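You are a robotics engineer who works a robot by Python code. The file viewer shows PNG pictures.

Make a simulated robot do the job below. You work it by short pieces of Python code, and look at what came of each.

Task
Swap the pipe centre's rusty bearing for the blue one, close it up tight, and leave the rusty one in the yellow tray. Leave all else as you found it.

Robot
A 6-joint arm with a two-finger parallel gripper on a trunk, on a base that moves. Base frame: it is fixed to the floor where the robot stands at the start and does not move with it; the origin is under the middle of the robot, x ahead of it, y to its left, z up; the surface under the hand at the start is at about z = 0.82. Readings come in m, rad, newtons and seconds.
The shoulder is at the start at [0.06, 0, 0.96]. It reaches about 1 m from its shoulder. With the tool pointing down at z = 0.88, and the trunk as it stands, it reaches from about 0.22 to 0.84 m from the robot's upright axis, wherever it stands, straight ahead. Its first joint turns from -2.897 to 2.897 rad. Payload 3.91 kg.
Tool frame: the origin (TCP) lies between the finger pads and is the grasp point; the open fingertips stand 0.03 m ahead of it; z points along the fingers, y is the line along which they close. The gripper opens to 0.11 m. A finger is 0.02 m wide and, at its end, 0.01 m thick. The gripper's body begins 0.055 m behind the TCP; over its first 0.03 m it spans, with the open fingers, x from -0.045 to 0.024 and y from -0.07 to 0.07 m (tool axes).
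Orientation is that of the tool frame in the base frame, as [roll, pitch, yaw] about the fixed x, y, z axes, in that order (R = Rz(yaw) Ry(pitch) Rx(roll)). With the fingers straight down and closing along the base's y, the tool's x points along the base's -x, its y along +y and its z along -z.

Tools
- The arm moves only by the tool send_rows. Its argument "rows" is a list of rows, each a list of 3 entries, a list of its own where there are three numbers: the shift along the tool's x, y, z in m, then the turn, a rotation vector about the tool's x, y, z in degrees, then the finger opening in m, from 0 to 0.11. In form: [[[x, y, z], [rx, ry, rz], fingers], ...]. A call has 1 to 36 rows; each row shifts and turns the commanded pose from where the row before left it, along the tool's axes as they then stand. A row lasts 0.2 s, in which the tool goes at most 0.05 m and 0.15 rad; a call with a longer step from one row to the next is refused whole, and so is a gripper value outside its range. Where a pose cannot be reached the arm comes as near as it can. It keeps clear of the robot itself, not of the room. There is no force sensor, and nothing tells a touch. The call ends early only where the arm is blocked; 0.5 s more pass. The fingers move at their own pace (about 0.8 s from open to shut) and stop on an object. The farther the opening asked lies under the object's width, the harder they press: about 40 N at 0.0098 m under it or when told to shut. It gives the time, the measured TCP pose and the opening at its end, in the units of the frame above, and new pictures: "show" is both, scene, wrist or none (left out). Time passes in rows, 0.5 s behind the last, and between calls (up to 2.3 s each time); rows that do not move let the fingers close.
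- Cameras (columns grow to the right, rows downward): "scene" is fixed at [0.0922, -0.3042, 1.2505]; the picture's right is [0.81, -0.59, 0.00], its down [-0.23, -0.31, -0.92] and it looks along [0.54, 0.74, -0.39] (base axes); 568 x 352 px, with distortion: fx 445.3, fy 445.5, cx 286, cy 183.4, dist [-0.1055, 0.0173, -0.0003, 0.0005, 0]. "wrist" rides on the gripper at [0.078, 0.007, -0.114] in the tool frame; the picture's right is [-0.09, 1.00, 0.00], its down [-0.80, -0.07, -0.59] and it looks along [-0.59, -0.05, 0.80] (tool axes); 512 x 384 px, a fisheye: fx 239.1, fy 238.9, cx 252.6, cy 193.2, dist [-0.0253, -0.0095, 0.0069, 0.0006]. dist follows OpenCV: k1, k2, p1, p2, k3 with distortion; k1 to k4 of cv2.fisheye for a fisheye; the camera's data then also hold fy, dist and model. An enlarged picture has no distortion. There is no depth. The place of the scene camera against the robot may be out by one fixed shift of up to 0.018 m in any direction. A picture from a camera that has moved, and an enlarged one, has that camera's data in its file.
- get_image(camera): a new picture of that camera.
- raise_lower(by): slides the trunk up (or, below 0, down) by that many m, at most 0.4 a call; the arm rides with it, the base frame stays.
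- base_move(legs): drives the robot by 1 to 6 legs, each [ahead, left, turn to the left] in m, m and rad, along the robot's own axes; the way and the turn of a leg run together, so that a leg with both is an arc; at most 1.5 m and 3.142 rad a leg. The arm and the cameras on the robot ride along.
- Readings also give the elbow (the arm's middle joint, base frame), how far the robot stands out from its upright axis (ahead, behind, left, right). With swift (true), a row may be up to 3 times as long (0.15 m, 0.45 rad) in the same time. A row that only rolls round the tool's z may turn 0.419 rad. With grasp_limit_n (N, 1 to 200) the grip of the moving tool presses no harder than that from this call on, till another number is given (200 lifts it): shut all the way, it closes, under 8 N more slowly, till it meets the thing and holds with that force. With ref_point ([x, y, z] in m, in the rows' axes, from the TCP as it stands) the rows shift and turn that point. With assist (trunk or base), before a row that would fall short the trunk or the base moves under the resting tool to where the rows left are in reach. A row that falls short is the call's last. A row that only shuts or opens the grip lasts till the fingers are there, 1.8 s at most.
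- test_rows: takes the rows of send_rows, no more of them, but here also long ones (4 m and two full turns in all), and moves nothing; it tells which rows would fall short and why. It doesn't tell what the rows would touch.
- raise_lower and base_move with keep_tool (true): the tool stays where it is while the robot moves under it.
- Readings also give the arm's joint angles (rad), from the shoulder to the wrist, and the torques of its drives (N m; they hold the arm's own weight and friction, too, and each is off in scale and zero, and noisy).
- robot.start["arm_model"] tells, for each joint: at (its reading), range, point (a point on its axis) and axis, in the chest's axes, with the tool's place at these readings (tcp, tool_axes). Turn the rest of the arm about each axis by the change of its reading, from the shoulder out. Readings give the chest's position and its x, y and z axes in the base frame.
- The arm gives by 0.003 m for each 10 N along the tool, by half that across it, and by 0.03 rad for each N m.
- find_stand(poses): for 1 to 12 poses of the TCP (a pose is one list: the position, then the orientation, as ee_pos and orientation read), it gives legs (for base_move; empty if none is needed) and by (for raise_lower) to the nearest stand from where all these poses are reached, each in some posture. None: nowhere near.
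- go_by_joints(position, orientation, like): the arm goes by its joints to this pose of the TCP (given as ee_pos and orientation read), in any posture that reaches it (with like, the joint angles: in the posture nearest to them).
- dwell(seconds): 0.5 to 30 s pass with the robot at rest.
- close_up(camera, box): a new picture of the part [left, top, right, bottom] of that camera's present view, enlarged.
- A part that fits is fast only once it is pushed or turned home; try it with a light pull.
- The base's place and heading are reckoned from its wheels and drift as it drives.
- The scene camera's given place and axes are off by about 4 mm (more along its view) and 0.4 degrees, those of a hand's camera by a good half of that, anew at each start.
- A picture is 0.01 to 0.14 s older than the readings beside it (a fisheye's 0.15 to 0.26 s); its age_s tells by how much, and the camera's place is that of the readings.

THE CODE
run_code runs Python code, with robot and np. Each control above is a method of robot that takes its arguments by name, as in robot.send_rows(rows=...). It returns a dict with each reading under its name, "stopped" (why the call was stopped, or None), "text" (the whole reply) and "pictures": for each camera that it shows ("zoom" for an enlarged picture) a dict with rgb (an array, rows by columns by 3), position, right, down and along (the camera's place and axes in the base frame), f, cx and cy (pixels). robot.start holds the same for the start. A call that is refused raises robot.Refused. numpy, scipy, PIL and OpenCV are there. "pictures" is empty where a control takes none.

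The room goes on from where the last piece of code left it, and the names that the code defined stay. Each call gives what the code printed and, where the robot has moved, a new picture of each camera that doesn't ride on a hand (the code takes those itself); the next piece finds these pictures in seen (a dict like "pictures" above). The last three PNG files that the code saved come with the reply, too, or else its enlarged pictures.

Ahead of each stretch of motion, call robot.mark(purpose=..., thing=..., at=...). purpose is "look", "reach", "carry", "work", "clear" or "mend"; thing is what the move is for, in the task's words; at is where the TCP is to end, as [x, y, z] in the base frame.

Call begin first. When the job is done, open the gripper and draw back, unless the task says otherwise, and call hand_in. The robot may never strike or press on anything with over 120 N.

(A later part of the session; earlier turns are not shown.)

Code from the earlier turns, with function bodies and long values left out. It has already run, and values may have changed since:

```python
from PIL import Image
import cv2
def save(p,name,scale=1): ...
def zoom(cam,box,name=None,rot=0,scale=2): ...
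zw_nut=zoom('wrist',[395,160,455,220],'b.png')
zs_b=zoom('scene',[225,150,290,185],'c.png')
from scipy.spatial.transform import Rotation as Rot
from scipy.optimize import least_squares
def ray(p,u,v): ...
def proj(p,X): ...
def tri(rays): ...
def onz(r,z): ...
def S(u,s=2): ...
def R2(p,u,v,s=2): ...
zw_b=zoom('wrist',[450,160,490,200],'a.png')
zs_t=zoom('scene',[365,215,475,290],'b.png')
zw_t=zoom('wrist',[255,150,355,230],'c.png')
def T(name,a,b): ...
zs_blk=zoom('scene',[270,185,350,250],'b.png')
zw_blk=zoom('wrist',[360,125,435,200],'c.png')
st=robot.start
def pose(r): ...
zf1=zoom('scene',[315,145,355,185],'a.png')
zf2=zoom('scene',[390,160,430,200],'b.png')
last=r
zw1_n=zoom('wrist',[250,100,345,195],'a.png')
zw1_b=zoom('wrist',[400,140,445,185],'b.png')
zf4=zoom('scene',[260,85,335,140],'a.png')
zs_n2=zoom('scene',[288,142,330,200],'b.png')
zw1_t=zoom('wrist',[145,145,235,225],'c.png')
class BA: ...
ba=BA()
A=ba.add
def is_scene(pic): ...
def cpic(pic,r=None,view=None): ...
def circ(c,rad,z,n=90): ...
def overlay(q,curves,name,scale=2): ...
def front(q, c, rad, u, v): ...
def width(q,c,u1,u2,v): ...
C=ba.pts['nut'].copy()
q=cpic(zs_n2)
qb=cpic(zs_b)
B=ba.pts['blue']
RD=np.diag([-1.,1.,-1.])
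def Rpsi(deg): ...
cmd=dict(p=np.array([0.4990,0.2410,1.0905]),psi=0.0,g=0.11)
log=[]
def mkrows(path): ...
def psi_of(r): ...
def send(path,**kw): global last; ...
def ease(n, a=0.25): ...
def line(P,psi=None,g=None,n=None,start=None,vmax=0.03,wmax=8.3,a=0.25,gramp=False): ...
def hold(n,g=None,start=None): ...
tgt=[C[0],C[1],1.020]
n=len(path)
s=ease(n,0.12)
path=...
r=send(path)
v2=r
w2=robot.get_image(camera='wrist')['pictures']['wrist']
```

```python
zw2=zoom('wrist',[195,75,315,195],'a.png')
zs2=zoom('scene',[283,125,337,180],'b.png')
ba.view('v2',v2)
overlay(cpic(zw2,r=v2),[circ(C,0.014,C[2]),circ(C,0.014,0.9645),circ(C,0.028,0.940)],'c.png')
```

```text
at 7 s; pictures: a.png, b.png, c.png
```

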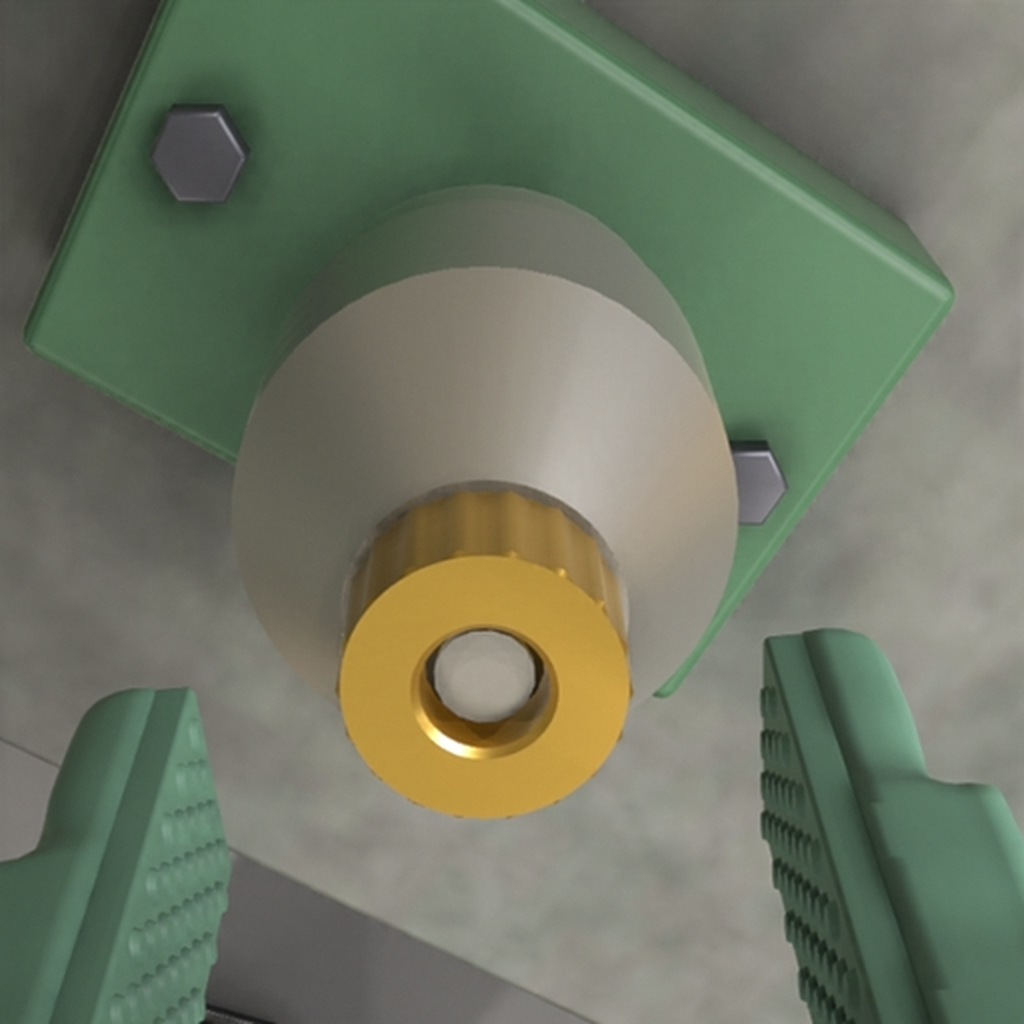

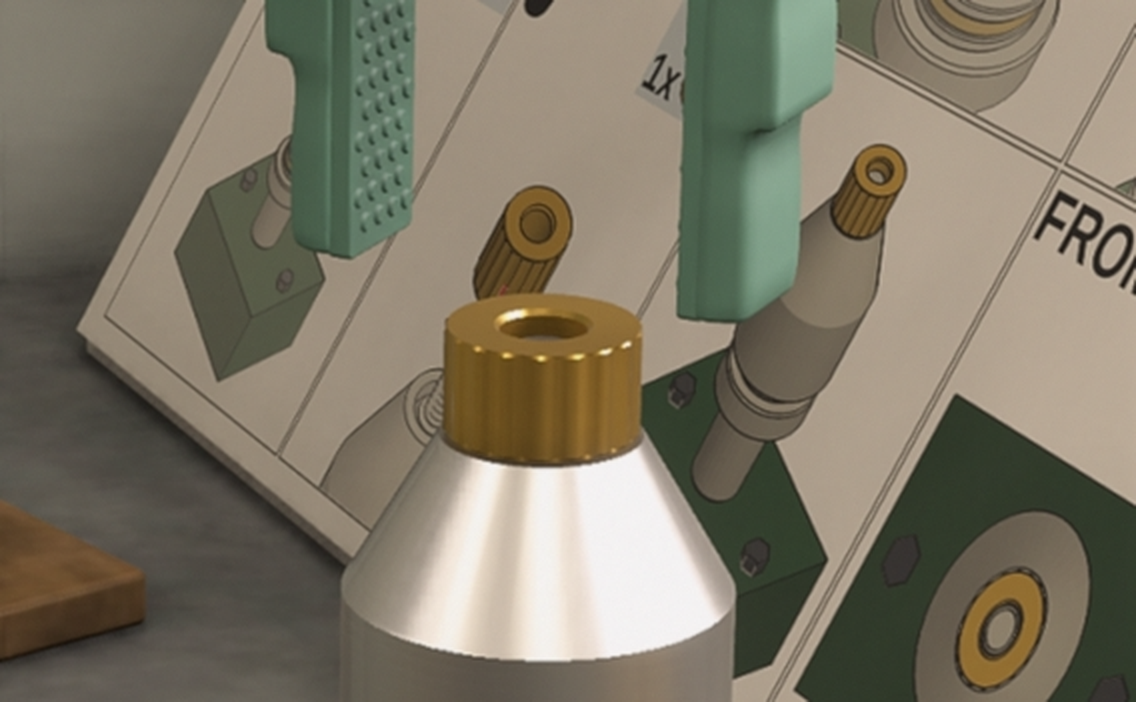

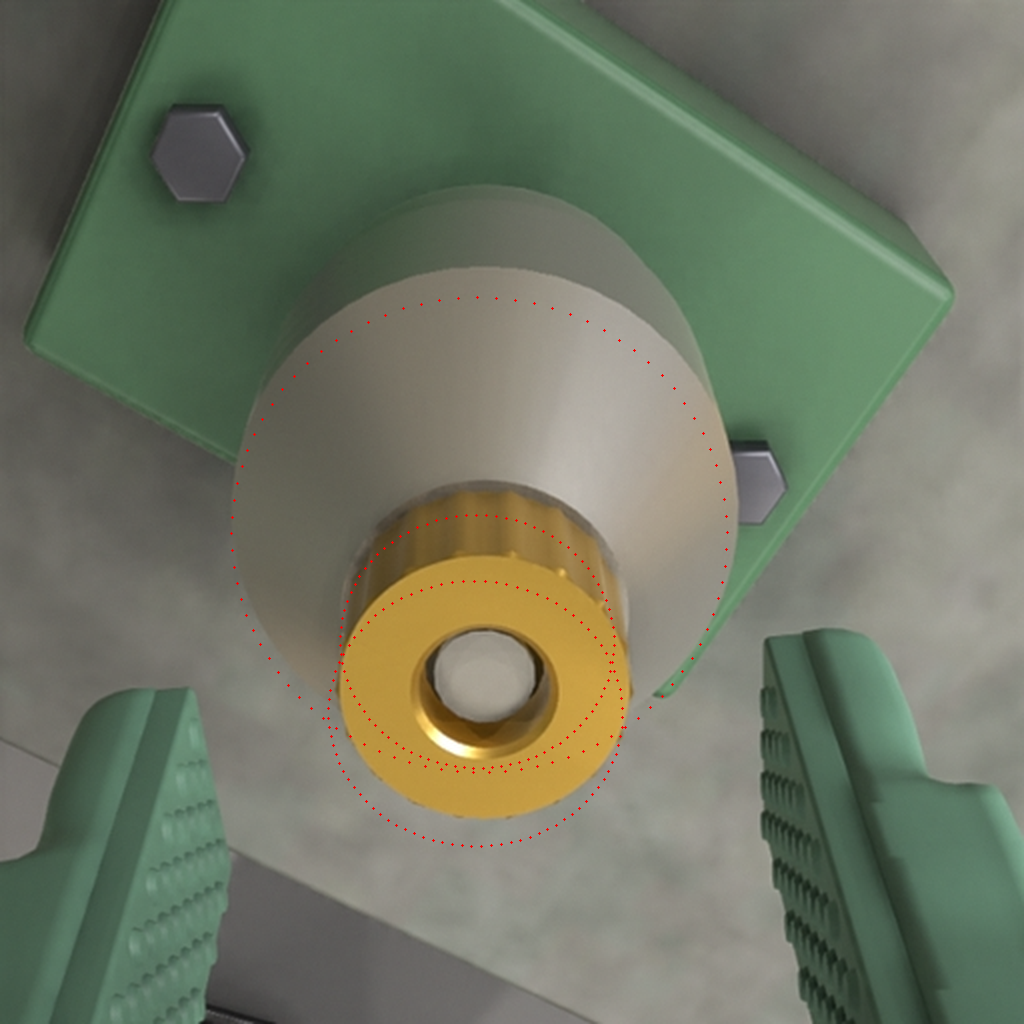

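```python
A('nut','v2',zw2,485,687); A('bolt2','v2',zw2,198,157); A('bolt','v2',zw2,741,487,3); A('bnlt','v2',zw2,23,343,5)
A((1,1),'v2',zw2,763,638,3);A((1,-1),'v2',zw2,193,687,3)
A((-1,-1),'v2',zs2,349,259,3);A((1,-1),'v2',zs2,412,224,3);A((-1,1),'v2',zs2,677,318,3)
ba.solve()
```

```text
rms 0.57 scene [-0.0012  0.0009 -0.0056 -0.0041  0.0033  0.0027] he [ 0.0036  0.0001 -0.0026 -0.0036 -0.0018  0.0038] b0 [ 0.0012  0.0024 -0.002 ] fg [-0.0003  0.0007  0.0013]
nut [0.5779 0.3003 0.9786] +- [0.5 0.5 1.4]
bolt [0.5696 0.2544 0.8618] +- [0.6 0.5 1.7]
bolt2 [0.5864 0.3466 0.8618] +- [0.6 0.6 1.7]
bnrt [0.5297 0.2494 0.8557] +- [0.8 0.8 1.9]
bnrb [0.5295 0.249  0.8189] +- [0.9 0.8 2. ]
bnlt [0.5502 0.3654 0.8553] +- [0.7 0.9 1.8]
blue [0.6546 0.6098 0.8395] +- [1.7 2.6 2.2]
wnrt [0.6168 0.5706 0.8264] +- [1.6 2.5 2.3]
wnrb [0.6164 0.5702 0.8171] +- [1.6 2.5 2.4]
wnlt [0.6154 0.65   0.8262] +- [1.9 3.3 2.6]
wfrt [0.6953 0.5722 0.8268] +- [2.1 2.7 2.5]
Stop [0.6154 0.1415 0.8408] +- [0.8 0.8 1.8]
Sbot [0.615  0.1415 0.8253] +- [0.8 0.8 1.8]
Ptop [0.6037 0.082  0.8422] +- [1.1 1.1 1.9]
{'v0': array([ 0. ,  0. , -0.7, -1.3, -0.3, -0.3]), 'v1': array([ 0.2, -0.2,  0.4,  0.7,  0.2, -0.4]), 'v2': array([-0.2,  0.2,  0.4, -0.3,  0.3,  0.4])}
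at 7 s; pictures: none, as the robot has not moved
```

```python
C=ba.pts['nut'].copy()
tgt=[0.5780,0.3008,0.9970]
robot.mark(purpose='reach',thing="pipe centre's nut",at=tgt)
r=send(line(tgt,psi=-150,g=0.04,n=4)); v3=r
zw3=zoom('wrist',[195,95,315,215],'a.png')
zs3=zoom('scene',[283,135,337,190],'b.png')
```

```text
t 8.4 pos [0.5762, 0.3004, 0.9977] err mm [-1.8 -0.4  0.7] psi -150.0 dpsi -0.03 tilt [-0.02  0.16] grip 0.0399 stopped None
   q [-0.318, 0.433, 0.0, 1.48, 0.0, 1.229, 2.936] tau [0.07, -14.53, 0.19, -10.64, -1.0, -0.18, -0.06] chest [0.0615, 0.2207, 0.9595]
at 8 s; pictures: scene, a.png, b.png
```

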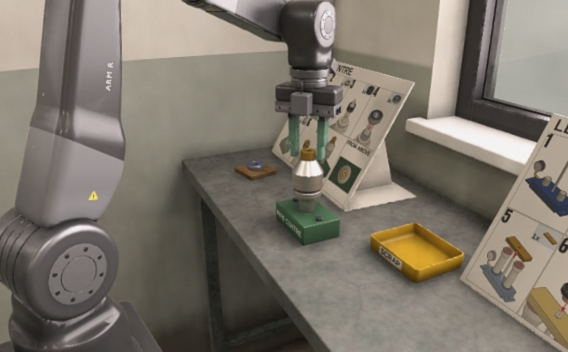

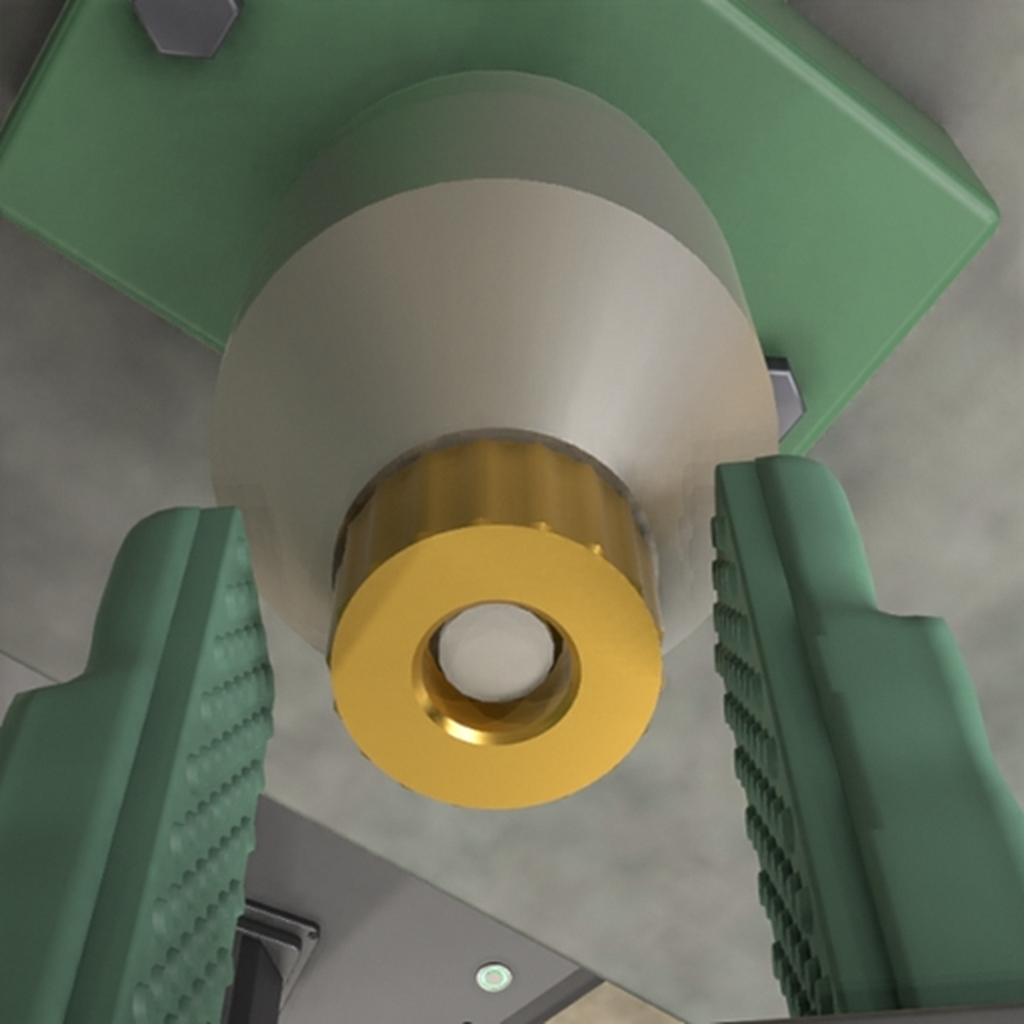

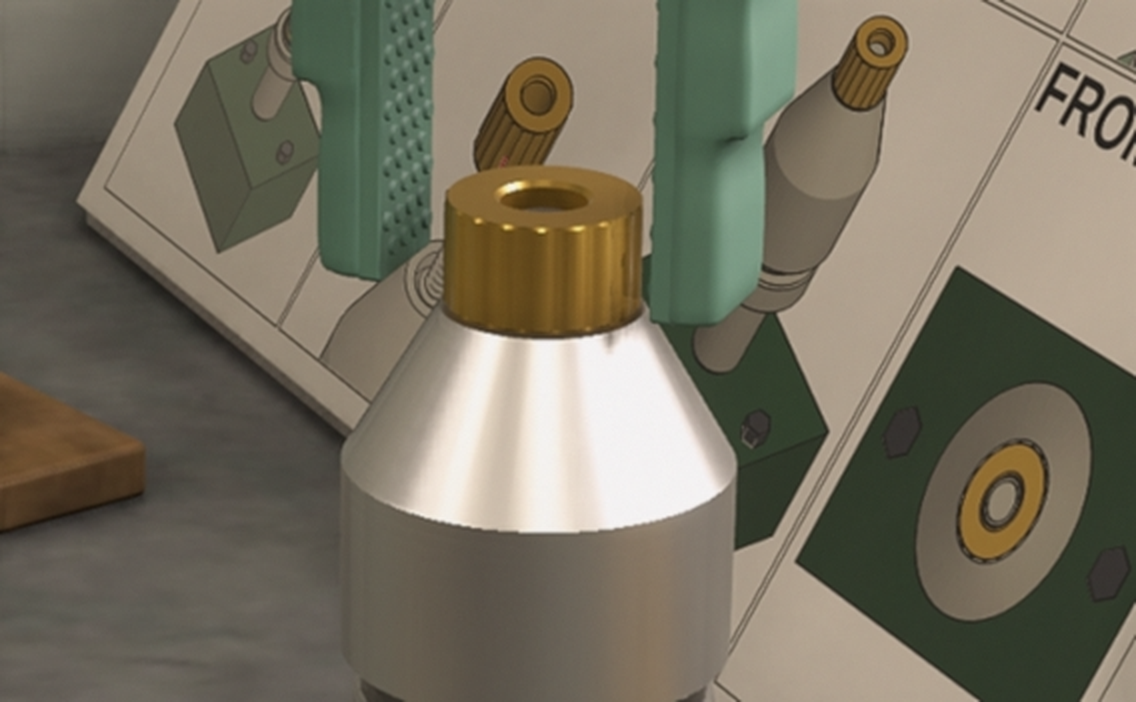

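```python
ba.view('v3',v3)
A('nut','v3',zw3,496,667)
A((1,1),'v3',zw3,715,465,3);A((1,-1),'v3',zw3,240,505,3)
A((-1,-1),'v3',zs3,378,281,3);A((-1,1),'v3',zs3,651,320,3)
ba.solve()
p,R=ba.toolpose('v3'); print('tool',p,'nut-tool base',(ba.pts['nut']-p)*1000,'tool frame',R.T@(ba.pts['nut']-p)*1000)
```

```text
rms 0.59 scene [-0.0004  0.0015 -0.0061 -0.0037  0.0033  0.0033] he [ 0.0034 -0.0001 -0.0025 -0.0038 -0.0014  0.0032] b0 [ 0.0011  0.0027 -0.002 ] fg [-0.0002  0.0007  0.0013]
nut [0.5771 0.2999 0.979 ] +- [0.4 0.4 1.3]
bolt [0.5689 0.2542 0.8624] +- [0.5 0.5 1.5]
bolt2 [0.5857 0.3462 0.8623] +- [0.5 0.5 1.6]
bnrt [0.5292 0.2491 0.8562] +- [0.8 0.7 1.7]
bnrb [0.5289 0.2488 0.8196] +- [0.8 0.8 1.8]
bnlt [0.5495 0.365  0.8559] +- [0.7 0.8 1.7]
blue [0.6534 0.6087 0.8403] +- [1.6 2.4 2. ]
wnrt [0.6158 0.5696 0.8272] +- [1.5 2.4 2.2]
wnrb [0.6154 0.5692 0.8179] +- [1.5 2.3 2.2]
wnlt [0.6143 0.6487 0.8271] +- [1.8 3.2 2.4]
wfrt [0.694  0.5712 0.8277] +- [2.  2.6 2.3]
Stop [0.6147 0.1415 0.8414] +- [0.7 0.7 1.6]
Sbot [0.6143 0.1416 0.826 ] +- [0.7 0.7 1.7]
Ptop [0.6031 0.0822 0.8428] +- [1.1 1.  1.8]
{'v0': array([ 0. ,  0. , -0.8, -1.3, -0.3, -0.3]), 'v1': array([-0.1, -0.3,  0.4,  0.5,  0.4, -0.5]), 'v2': array([-0.9, -0.2,  0.6, -0.4,  0.5,  0.4]), 'v3': array([ 0.9,  0.5, -0.2, -0. , -0.1,  0.1])}
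tool [0.5771 0.3009 0.9975] nut-tool base [ -0.0331  -1.0007 -18.4401] tool frame [-0.5492  0.8965 18.4373]
at 8 s; pictures: none, as the robot has not moved
```

```python
AX=np.array([0.5782,0.3002])
def roll(psi1,dz=0.0,g=None,start=None,wmax=20.0):
    p0,ps0,g0=start if start is not None else (cmd['p'],cmd['psi'],cmd['g'])
    p0=np.array(p0,float); g=g0 if g is None else g
    tot=abs(psi1-ps0); sg=np.sign(psi1-ps0)
    ramp=[3.,8.,14.]
    if tot<2*sum(ramp)+10:
        n=max(2,int(np.ceil(tot/7))); st_=[tot/n]*n
    else:
        m=int(np.ceil((tot-2*sum(ramp))/wmax)); st_=ramp+[(tot-2*sum(ramp))/m]*m+ramp[::-1]
    small=[i for i,a in enumerate(st_) if a<=8.4]
    out=[];ps=ps0;p=p0.copy()
    for i,a in enumerate(st_):
        ps+=sg*a
        if i in small: p=p+[0,0,dz/len(small)]
        out.append((p.copy(),ps,g))
    return out
robot.mark(purpose='work',thing="pipe centre's nut",at=[0.578,0.300,0.999])
P=np.r_[AX,0.9965]
path=[(P,-150,0.04),(P,-150,0.0)]
r=send(path); v4=r
zw4=zoom('wrist',[195,95,315,215],'a.png')
zs4=zoom('scene',[283,135,337,190],'b.png')
```

```text
t 9.3 pos [0.5777, 0.2994, 0.9968] err mm [-0.5 -0.8  0.3] psi -150 dpsi -0.03 tilt [-0.12  0.1 ] grip 0.0278 stopped None
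   q [-0.316, 0.435, 0.0, 1.48, -0.002, 1.229, 2.934] tau [-0.45, -14.45, 0.27, -11.14, -0.89, -0.07, -0.05] chest [0.0615, 0.2207, 0.9595]
at 9 s; pictures: scene, a.png, b.png
```

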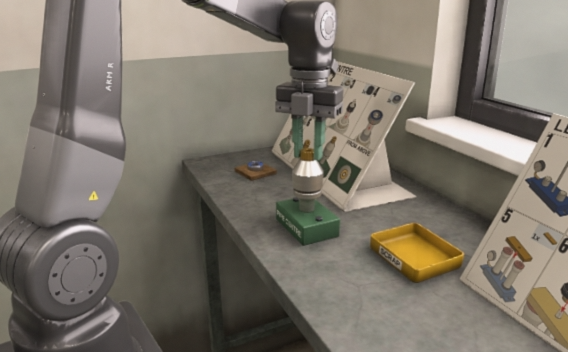

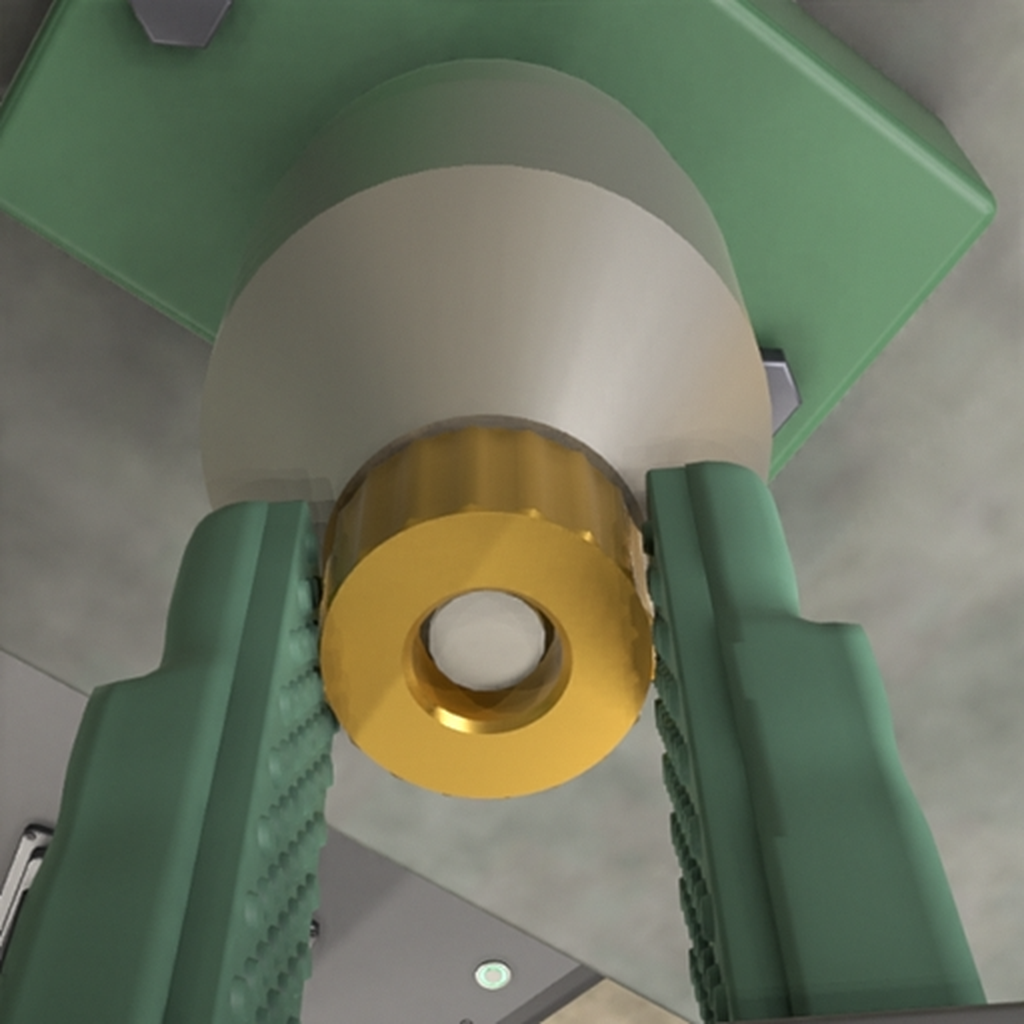

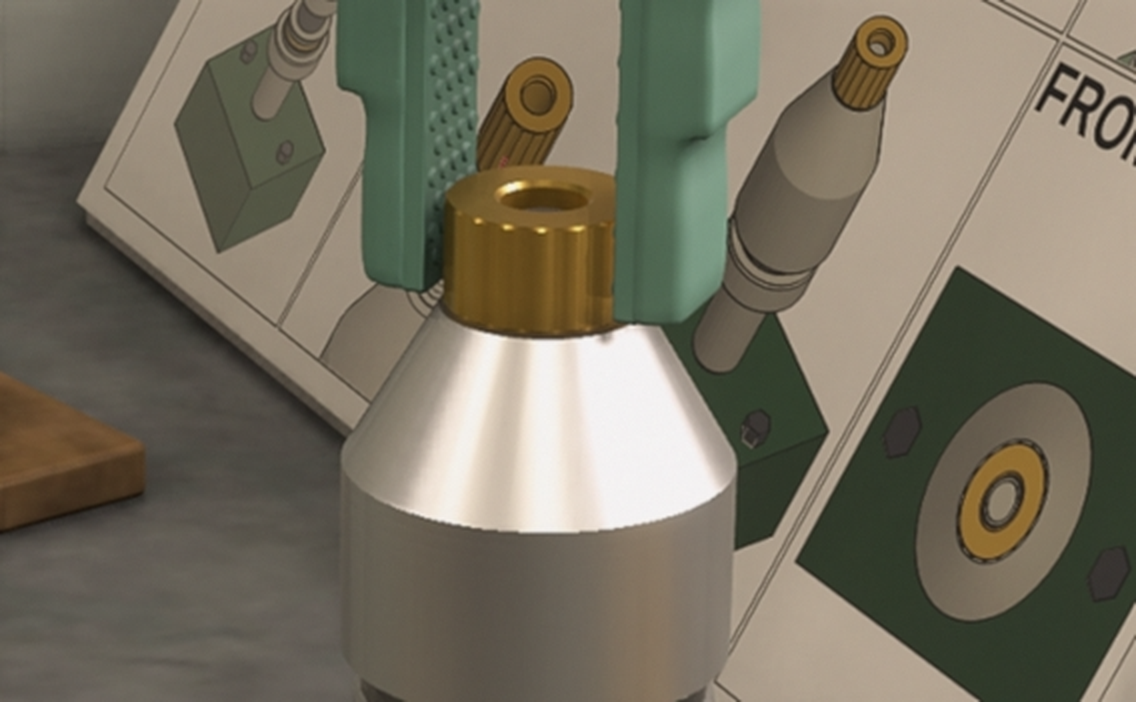

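```python
robot.mark(purpose='work',thing="pipe centre's nut",at=[0.578,0.300,0.9985])
r=send(roll(185,dz=0.002,wmax=18)); v5=r
zw5=zoom('wrist',[195,95,315,215],'a.png')
zs5=zoom('scene',[283,135,337,190],'b.png')
```

```text
t 14.1 pos [0.5762, 0.2997, 0.9994] err mm [-2.  -0.5  0.9] psi 185.0 dpsi 0.21 tilt [-0.24  0.07] grip 0.0276 stopped None
   q [-0.314, 0.433, 0.0, 1.475, 0.002, 1.236, -2.918] tau [0.43, -13.95, 0.28, -10.24, -1.23, -0.36, -0.05] chest [0.0613, 0.2208, 0.9595]
at 14 s; pictures: scene, a.png, b.png
```

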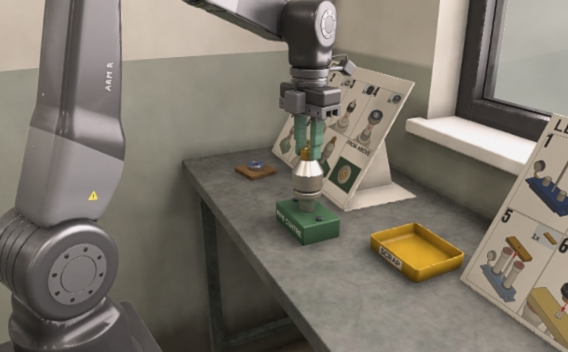

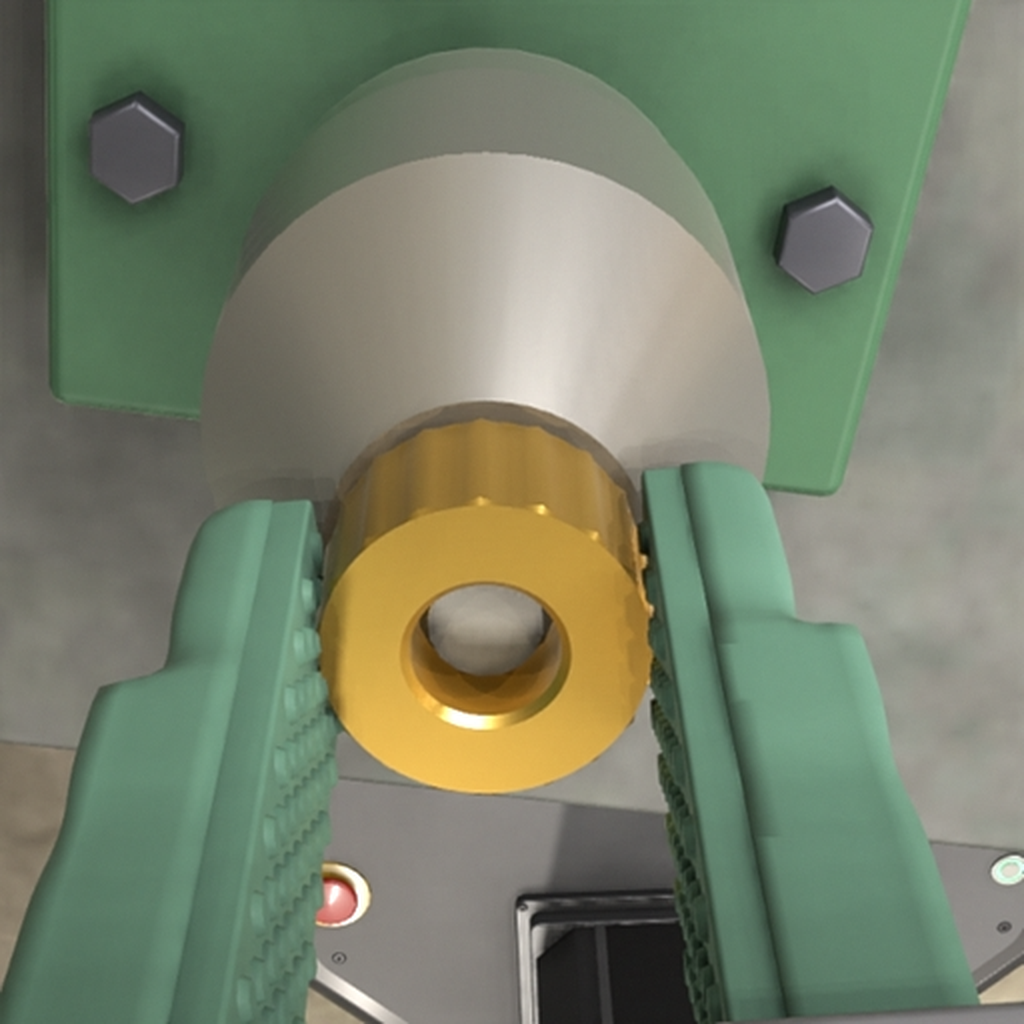

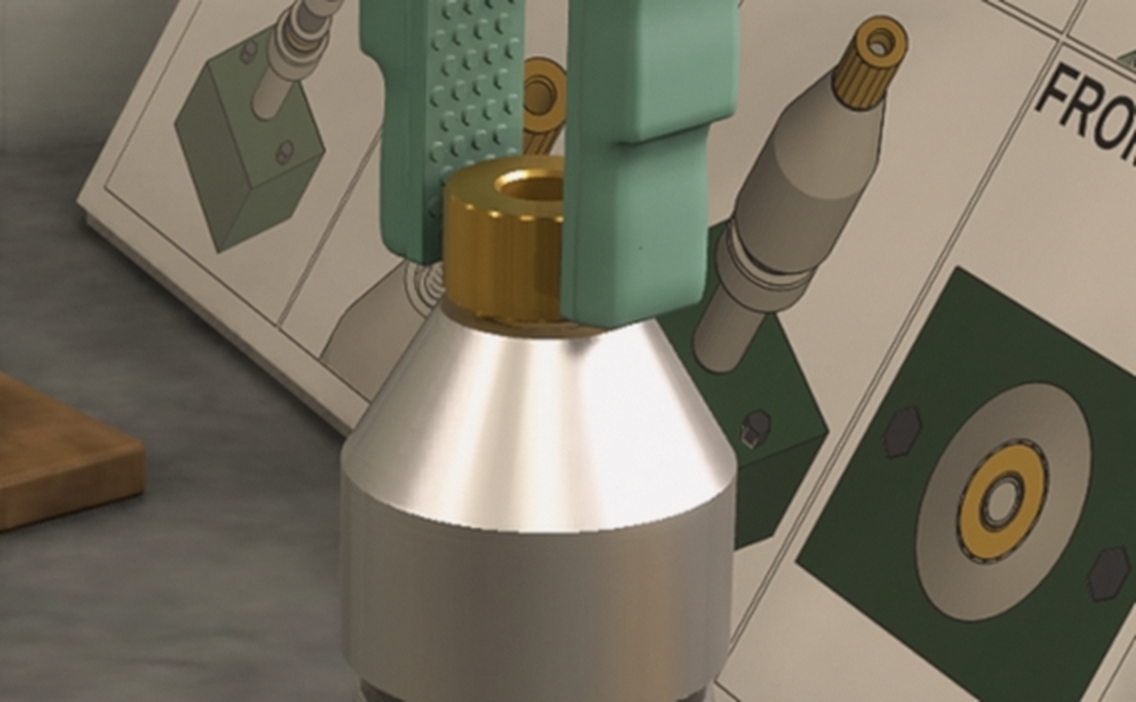

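```python
def strip(pics,box,name,s=5):
    ims=[Image.fromarray(p['rgb']).crop(box).resize(((box[2]-box[0])*s,(box[3]-box[1])*s),Image.BICUBIC) for p in pics]
    W=sum(i.width for i in ims); out=Image.new('RGB',(W,ims[0].height)); x=0
    for i in ims: out.paste(i,(x,0)); x+=i.width
    out.save(name)
strip([zs4,zs5],(205,60,315,185),'a.png')
def shift_est(a,b,box,rng=(-40,10)):
    A_=a['rgb'].astype(np.float32); B_=b['rgb'].astype(np.float32); best=[]
    for dy in np.arange(rng[0],rng[1],0.1):
        M=np.float32([[1,0,0],[0,1,-dy]]); Bs=cv2.warpAffine(B_,M,(B_.shape[1],B_.shape[0]))
        d=(A_-Bs)[box[1]:box[3],box[0]:box[2]]; best.append((np.mean(d**2),dy))
    return min(best)
qq=cpic(zs4); pp=proj(qq,[C,C+[0,0,0.001]]); ppm=pp[0,1]-pp[1,1]; print('px per mm',ppm)
e,dy=shift_est(zs4,zs5,(235,88,278,125)); print(e,dy,-dy/ppm,'mm; pitch',-dy/ppm*360/335)
```

```text
px per mm 3.3008181695567202
468.8531 -5.299999999999507 1.6056625138825096 mm; pitch 1.72548807462001
at 14 s; pictures: a.png
```

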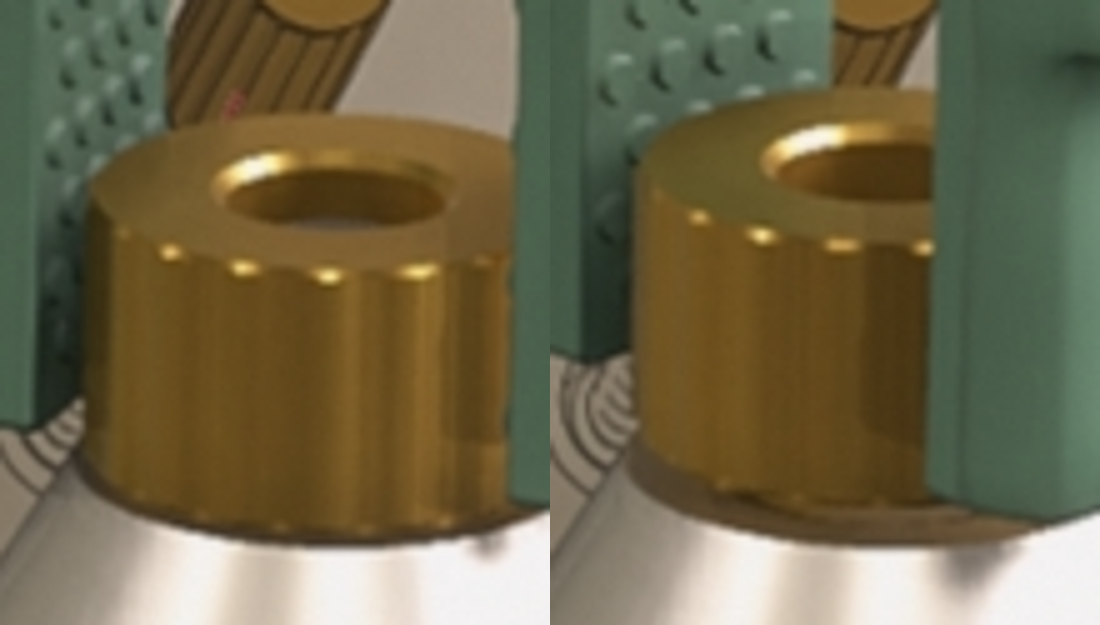

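```python
def stroke_off(zgrip,rise):
    path=hold(1,g=0.038)
    path+=roll(-150,dz=zgrip-cmd['p'][2],start=path[-1],wmax=23.5)
    path+=hold(1,g=0.0,start=path[-1])
    send(path)
    if last['stopped']: return last
    return send(roll(185,dz=rise,wmax=20))
robot.mark(purpose='work',thing="pipe centre's nut",at=[0.578,0.300,1.001])
v6=stroke_off(0.9980,0.003)
zw6=zoom('wrist',[195,95,315,215],'a.png')
zs6=zoom('scene',[283,135,337,190],'b.png')
e,dy=shift_est(zs5,zs6,(225,82,278,125)); print(e,-dy/ppm,'mm')
```

```text
t 19.6 pos [0.5764, 0.2997, 0.9993] err mm [-1.8 -0.5  1.3] psi -150.0 dpsi -0.03 tilt [-0.05 -0.14] grip 0.0273 stopped None
   q [-0.316, 0.431, 0.0, 1.478, -0.002, 1.23, 2.936] tau [0.29, -13.96, 0.28, -11.52, -1.11, 0.05, 0.0] chest [0.0615, 0.2209, 0.9595]
t 24.2 pos [0.5768, 0.2994, 1.0007] err mm [-1.4 -0.8 -0.3] psi 185.0 dpsi -0.07 tilt [-0.21 -0.22] grip 0.0273 stopped None
   q [-0.318, 0.431, 0.0, 1.473, -0.002, 1.239, -2.911] tau [-0.16, -15.35, 0.43, -14.08, -1.19, -0.55, -0.06] chest [0.0614, 0.2207, 0.9594]
162.02502 1.6359580330123713 mm
at 24 s; pictures: scene, a.png, b.png
```

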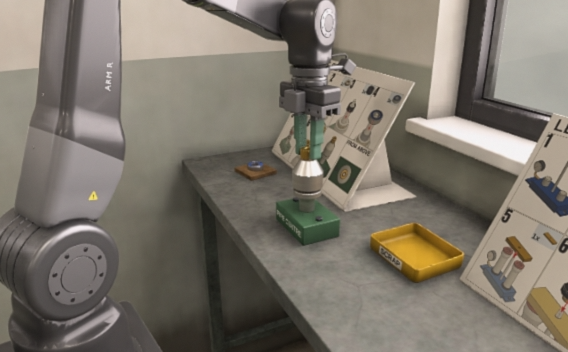

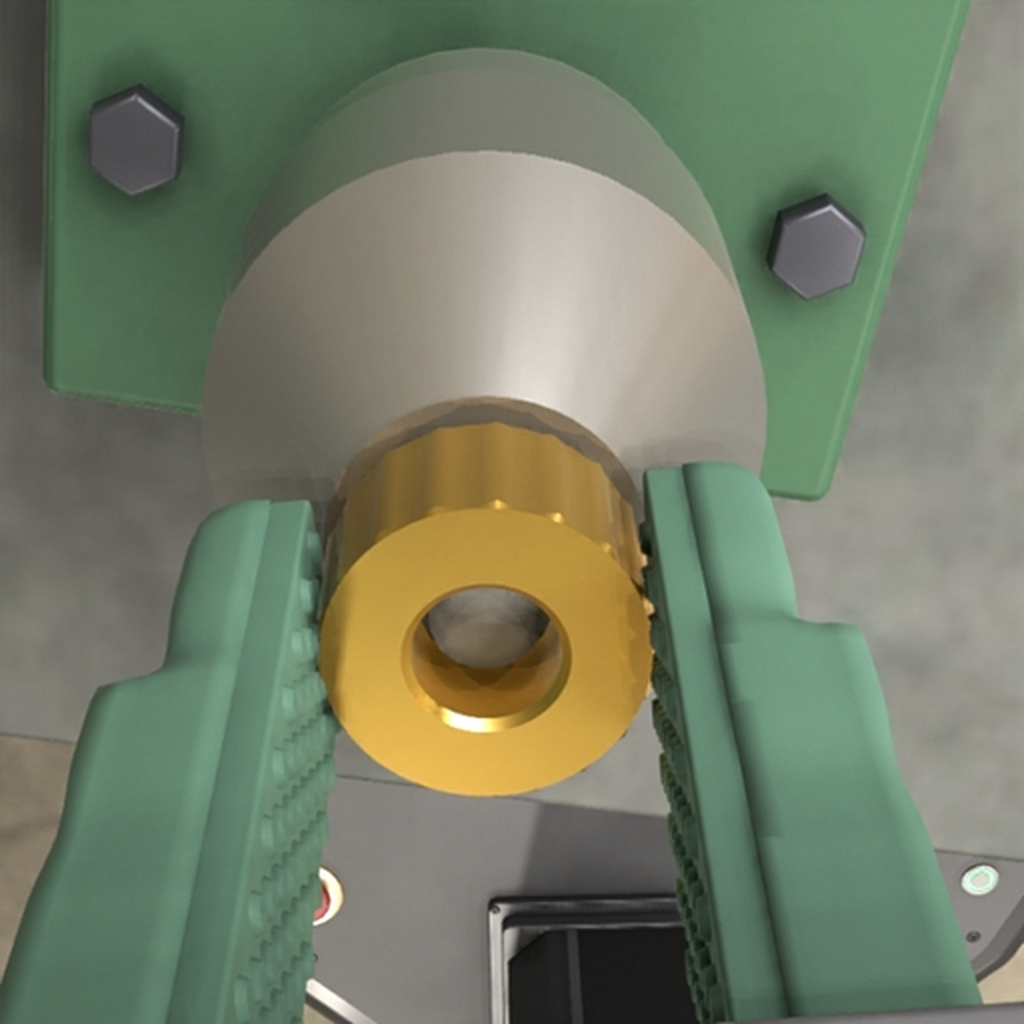

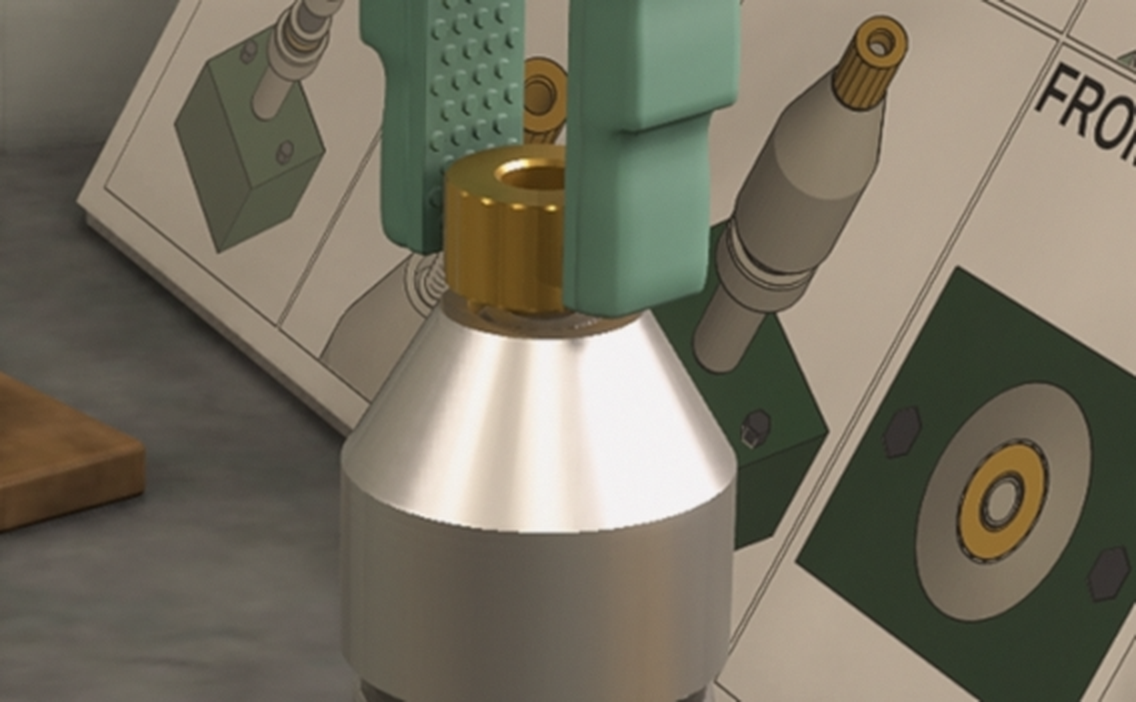

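```python
robot.mark(purpose='work',thing="pipe centre's nut",at=[0.578,0.300,1.0026])
v7=stroke_off(0.9996,0.003)
zw7=zoom('wrist',[195,95,315,215],'a.png')
zs7=zoom('scene',[283,135,337,190],'b.png')
e,dy=shift_est(zs6,zs7,(225,77,278,120)); print(e,-dy/ppm,'mm')
```

```text
t 29.7 pos [0.5773, 0.2994, 1.0011] err mm [-0.9 -0.8  1.5] psi -150.0 dpsi -0.15 tilt [-0.19 -0.01] grip 0.0278 stopped None
   q [-0.314, 0.431, 0.0, 1.471, 0.002, 1.239, 2.932] tau [-0.96, -14.79, 0.43, -11.27, -1.02, -0.1, 0.0] chest [0.0618, 0.2196, 0.9603]
t 34.2 pos [0.5775, 0.2989, 1.0015] err mm [-0.7 -1.3 -1.1] psi 185.0 dpsi -0.13 tilt [-0.07  0.14] grip 0.0278 stopped None
   q [-0.312, 0.429, 0.0, 1.47, 0.003, 1.243, -2.916] tau [0.76, -15.95, 0.7, -13.46, -1.58, -0.42, -0.08] chest [0.0618, 0.2198, 0.9602]
155.65695 1.6359580330123713 mm
at 34 s; pictures: scene, a.png, b.png
```

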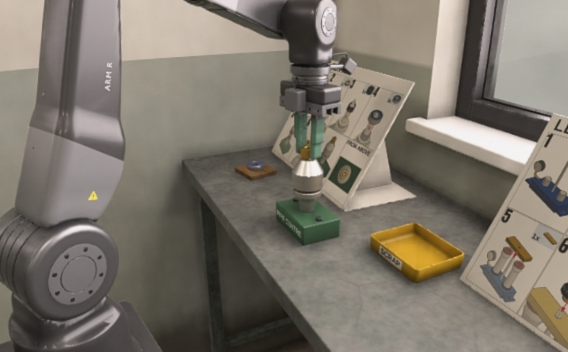

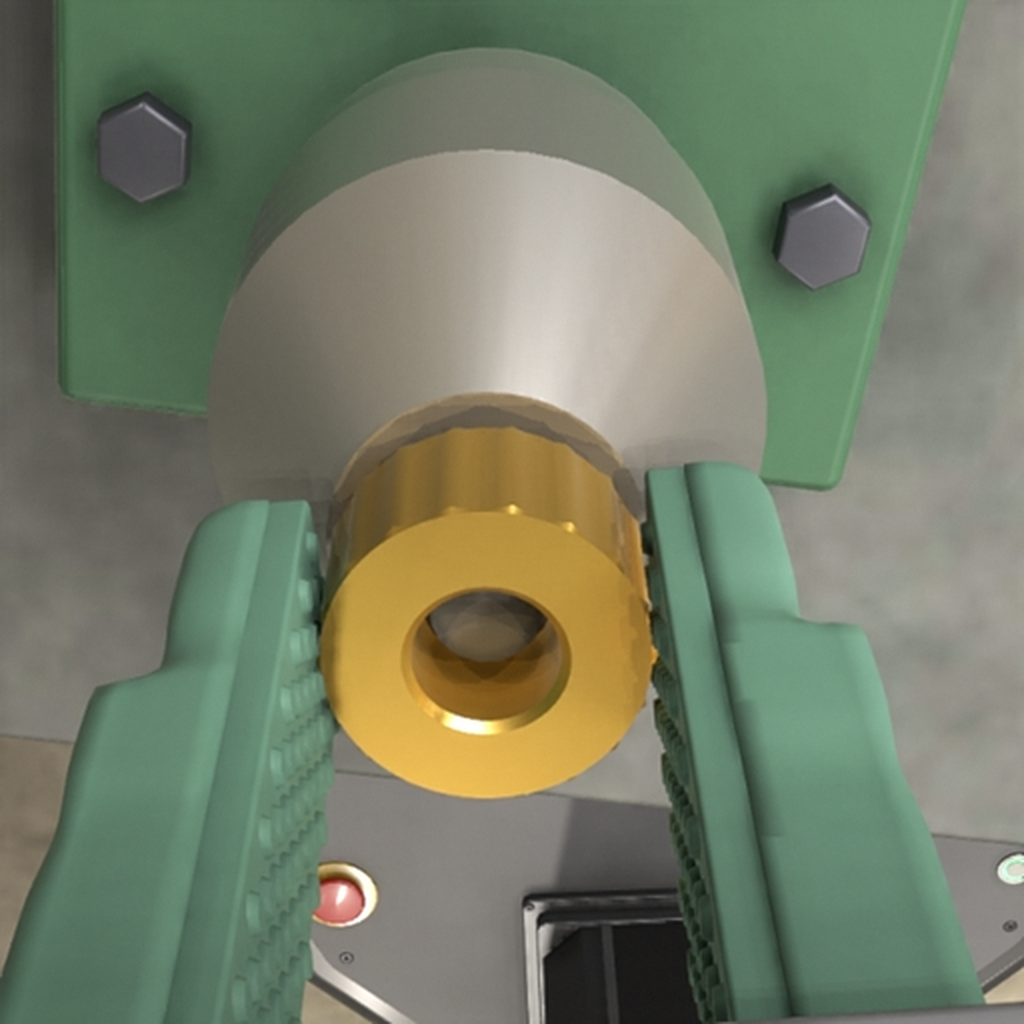

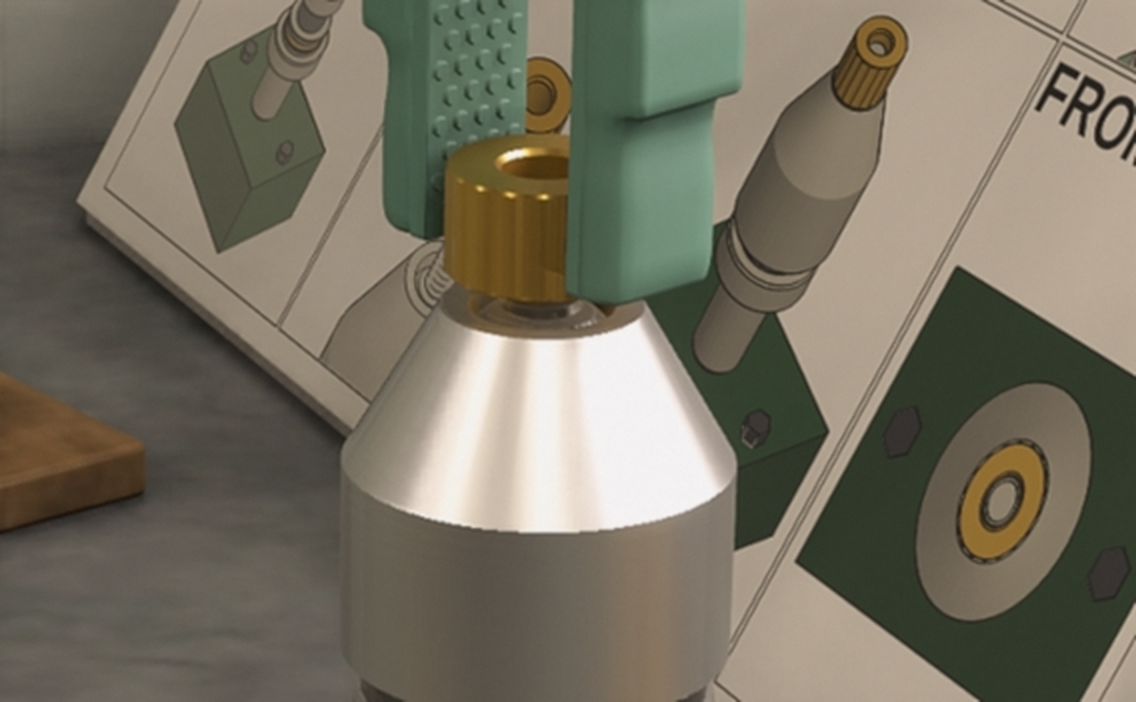

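```python
robot.mark(purpose='work',thing="pipe centre's nut",at=[0.578,0.300,1.0042])
v8=stroke_off(1.0012,0.003)
zw8=zoom('wrist',[195,95,315,215],'a.png')
zs8=zoom('scene',[283,135,337,190],'b.png')
e,dy=shift_est(zs7,zs8,(225,72,278,115)); print(e,-dy/ppm,'mm')
```

```text
t 40.0 pos [0.5778, 0.2993, 1.0011] err mm [-0.4 -0.9 -0.1] psi -150.0 dpsi -0.26 tilt [-0.05 -0.14] grip 0.0278 stopped None
   q [-0.316, 0.431, 0.0, 1.47, -0.002, 1.241, 2.937] tau [-0.95, -14.47, 0.38, -11.44, -0.69, 0.03, 0.01] chest [0.0618, 0.2195, 0.9603]
t 44.6 pos [0.5777, 0.2979, 1.0037] err mm [-0.5 -2.3 -0.5] psi 185.0 dpsi 0.1 tilt [-0.05 -0.04] grip 0.0278 stopped None
   q [-0.316, 0.429, 0.0, 1.468, -0.002, 1.246, -2.915] tau [-2.5, -15.46, 0.28, -13.96, -0.85, -0.23, -0.08] chest [0.0619, 0.2194, 0.9602]
160.34247 1.6359580330123713 mm
at 45 s; pictures: scene, a.png, b.png
```

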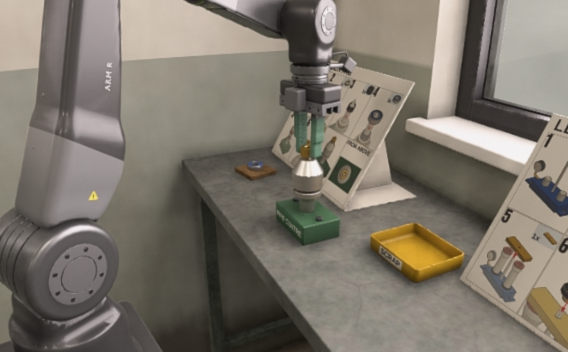

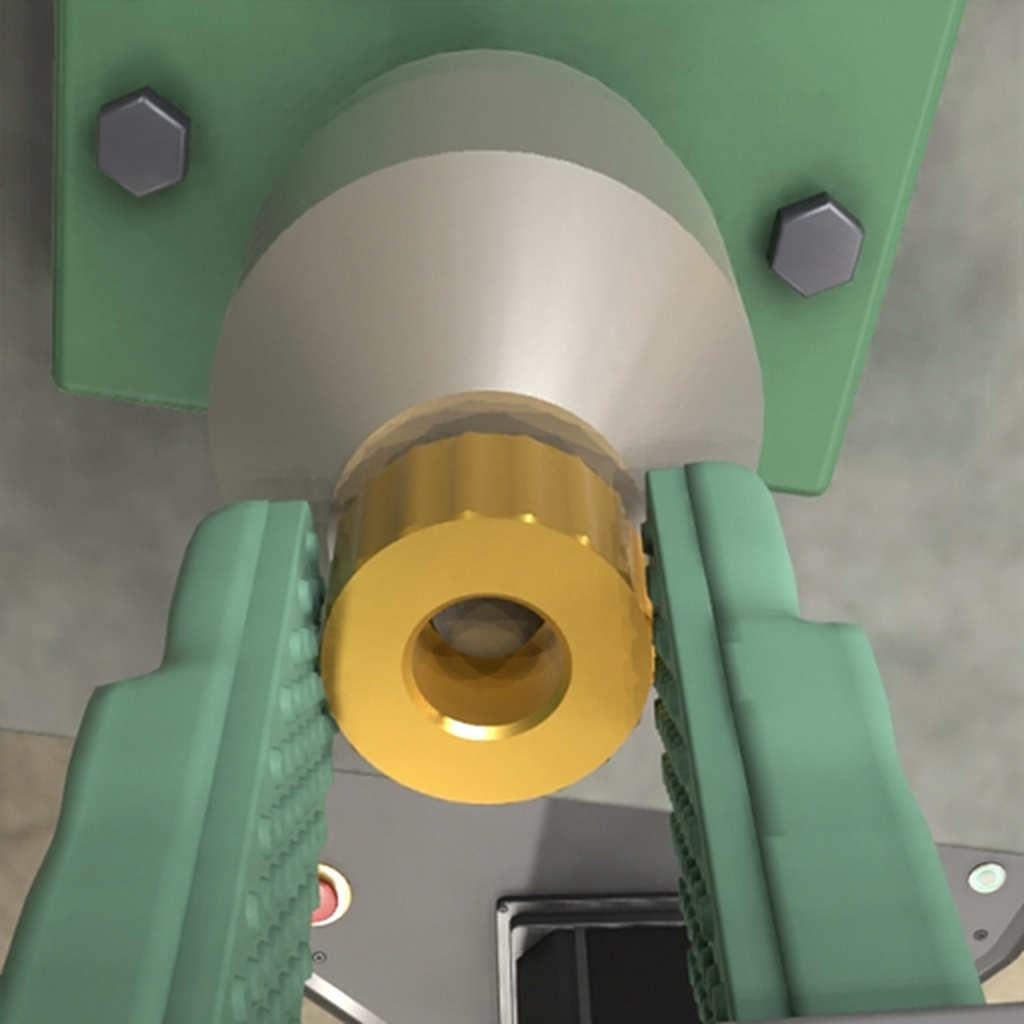

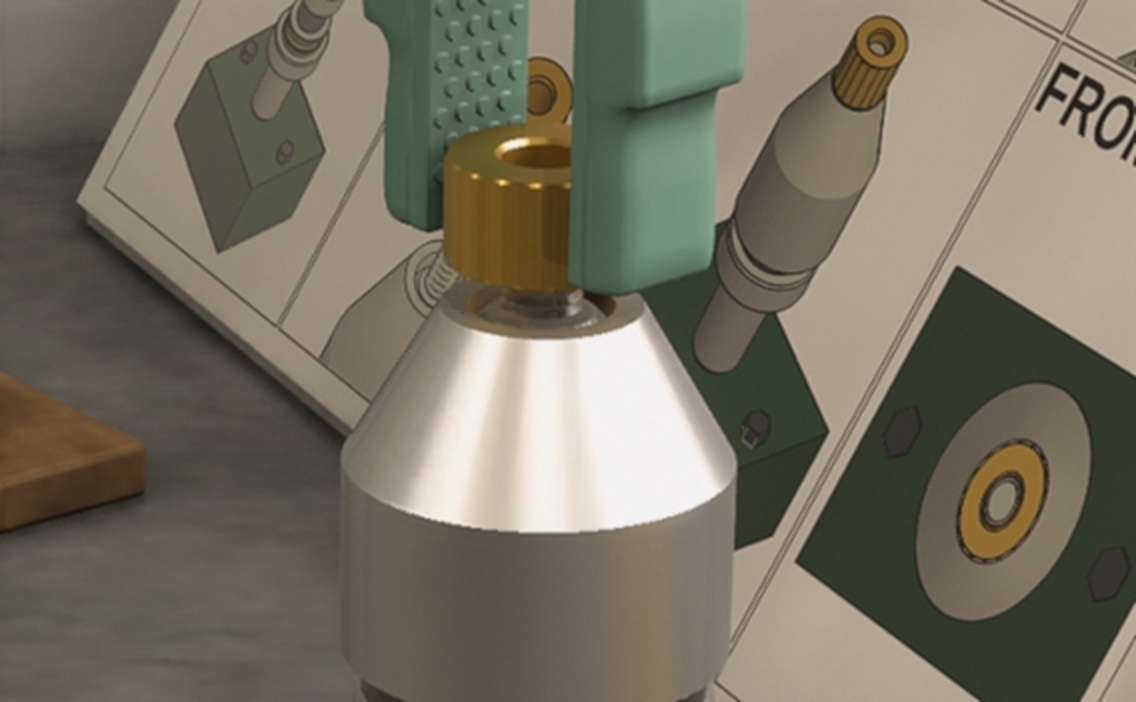

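```python
def stroke_off(zgrip,rise):
    path=hold(1,g=0.038)
    rr=roll(-150,dz=zgrip-cmd['p'][2],start=path[-1],wmax=23.5)
    rr=[(np.r_[AX,p[2]],a,g) for p,a,g in rr]
    path+=rr
    path+=hold(1,g=0.0,start=path[-1])
    send(path)
    if last['stopped']: return last
    return send(roll(185,dz=rise,wmax=20))
AX=np.array([0.5782,0.2998])
robot.mark(purpose='work',thing="pipe centre's nut",at=[0.578,0.300,1.0058])
v9=stroke_off(1.0028,0.003)
zw9=zoom('wrist',[195,95,315,215],'a.png')
zs9=zoom('scene',[283,135,337,190],'b.png')
e,dy=shift_est(zs8,zs9,(225,66,278,110)); print(e,-dy/ppm,'mm')
```

```text
t 50.1 pos [0.5776, 0.3, 1.0052] err mm [-0.6  0.2  2.4] psi -150.0 dpsi -0.15 tilt [ 0.05 -0.21] grip 0.0277 stopped None
   q [-0.318, 0.426, 0.0, 1.468, -0.003, 1.244, 2.937] tau [0.32, -13.82, 0.23, -11.37, -1.18, -0.16, -0.09] chest [0.0617, 0.2197, 0.9603]
t 54.8 pos [0.5766, 0.2995, 1.0074] err mm [-1.6 -0.3  1.6] psi 185.0 dpsi 0.04 tilt [-0.02 -0.38] grip 0.0277 stopped None
   q [-0.316, 0.424, 0.0, 1.463, -0.003, 1.255, -2.911] tau [-1.01, -13.87, 0.16, -11.22, -1.02, -0.25, -0.01] chest [0.0618, 0.2197, 0.9603]
141.21486 2.453937049518643 mm
at 55 s; pictures: scene, a.png, b.png
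```

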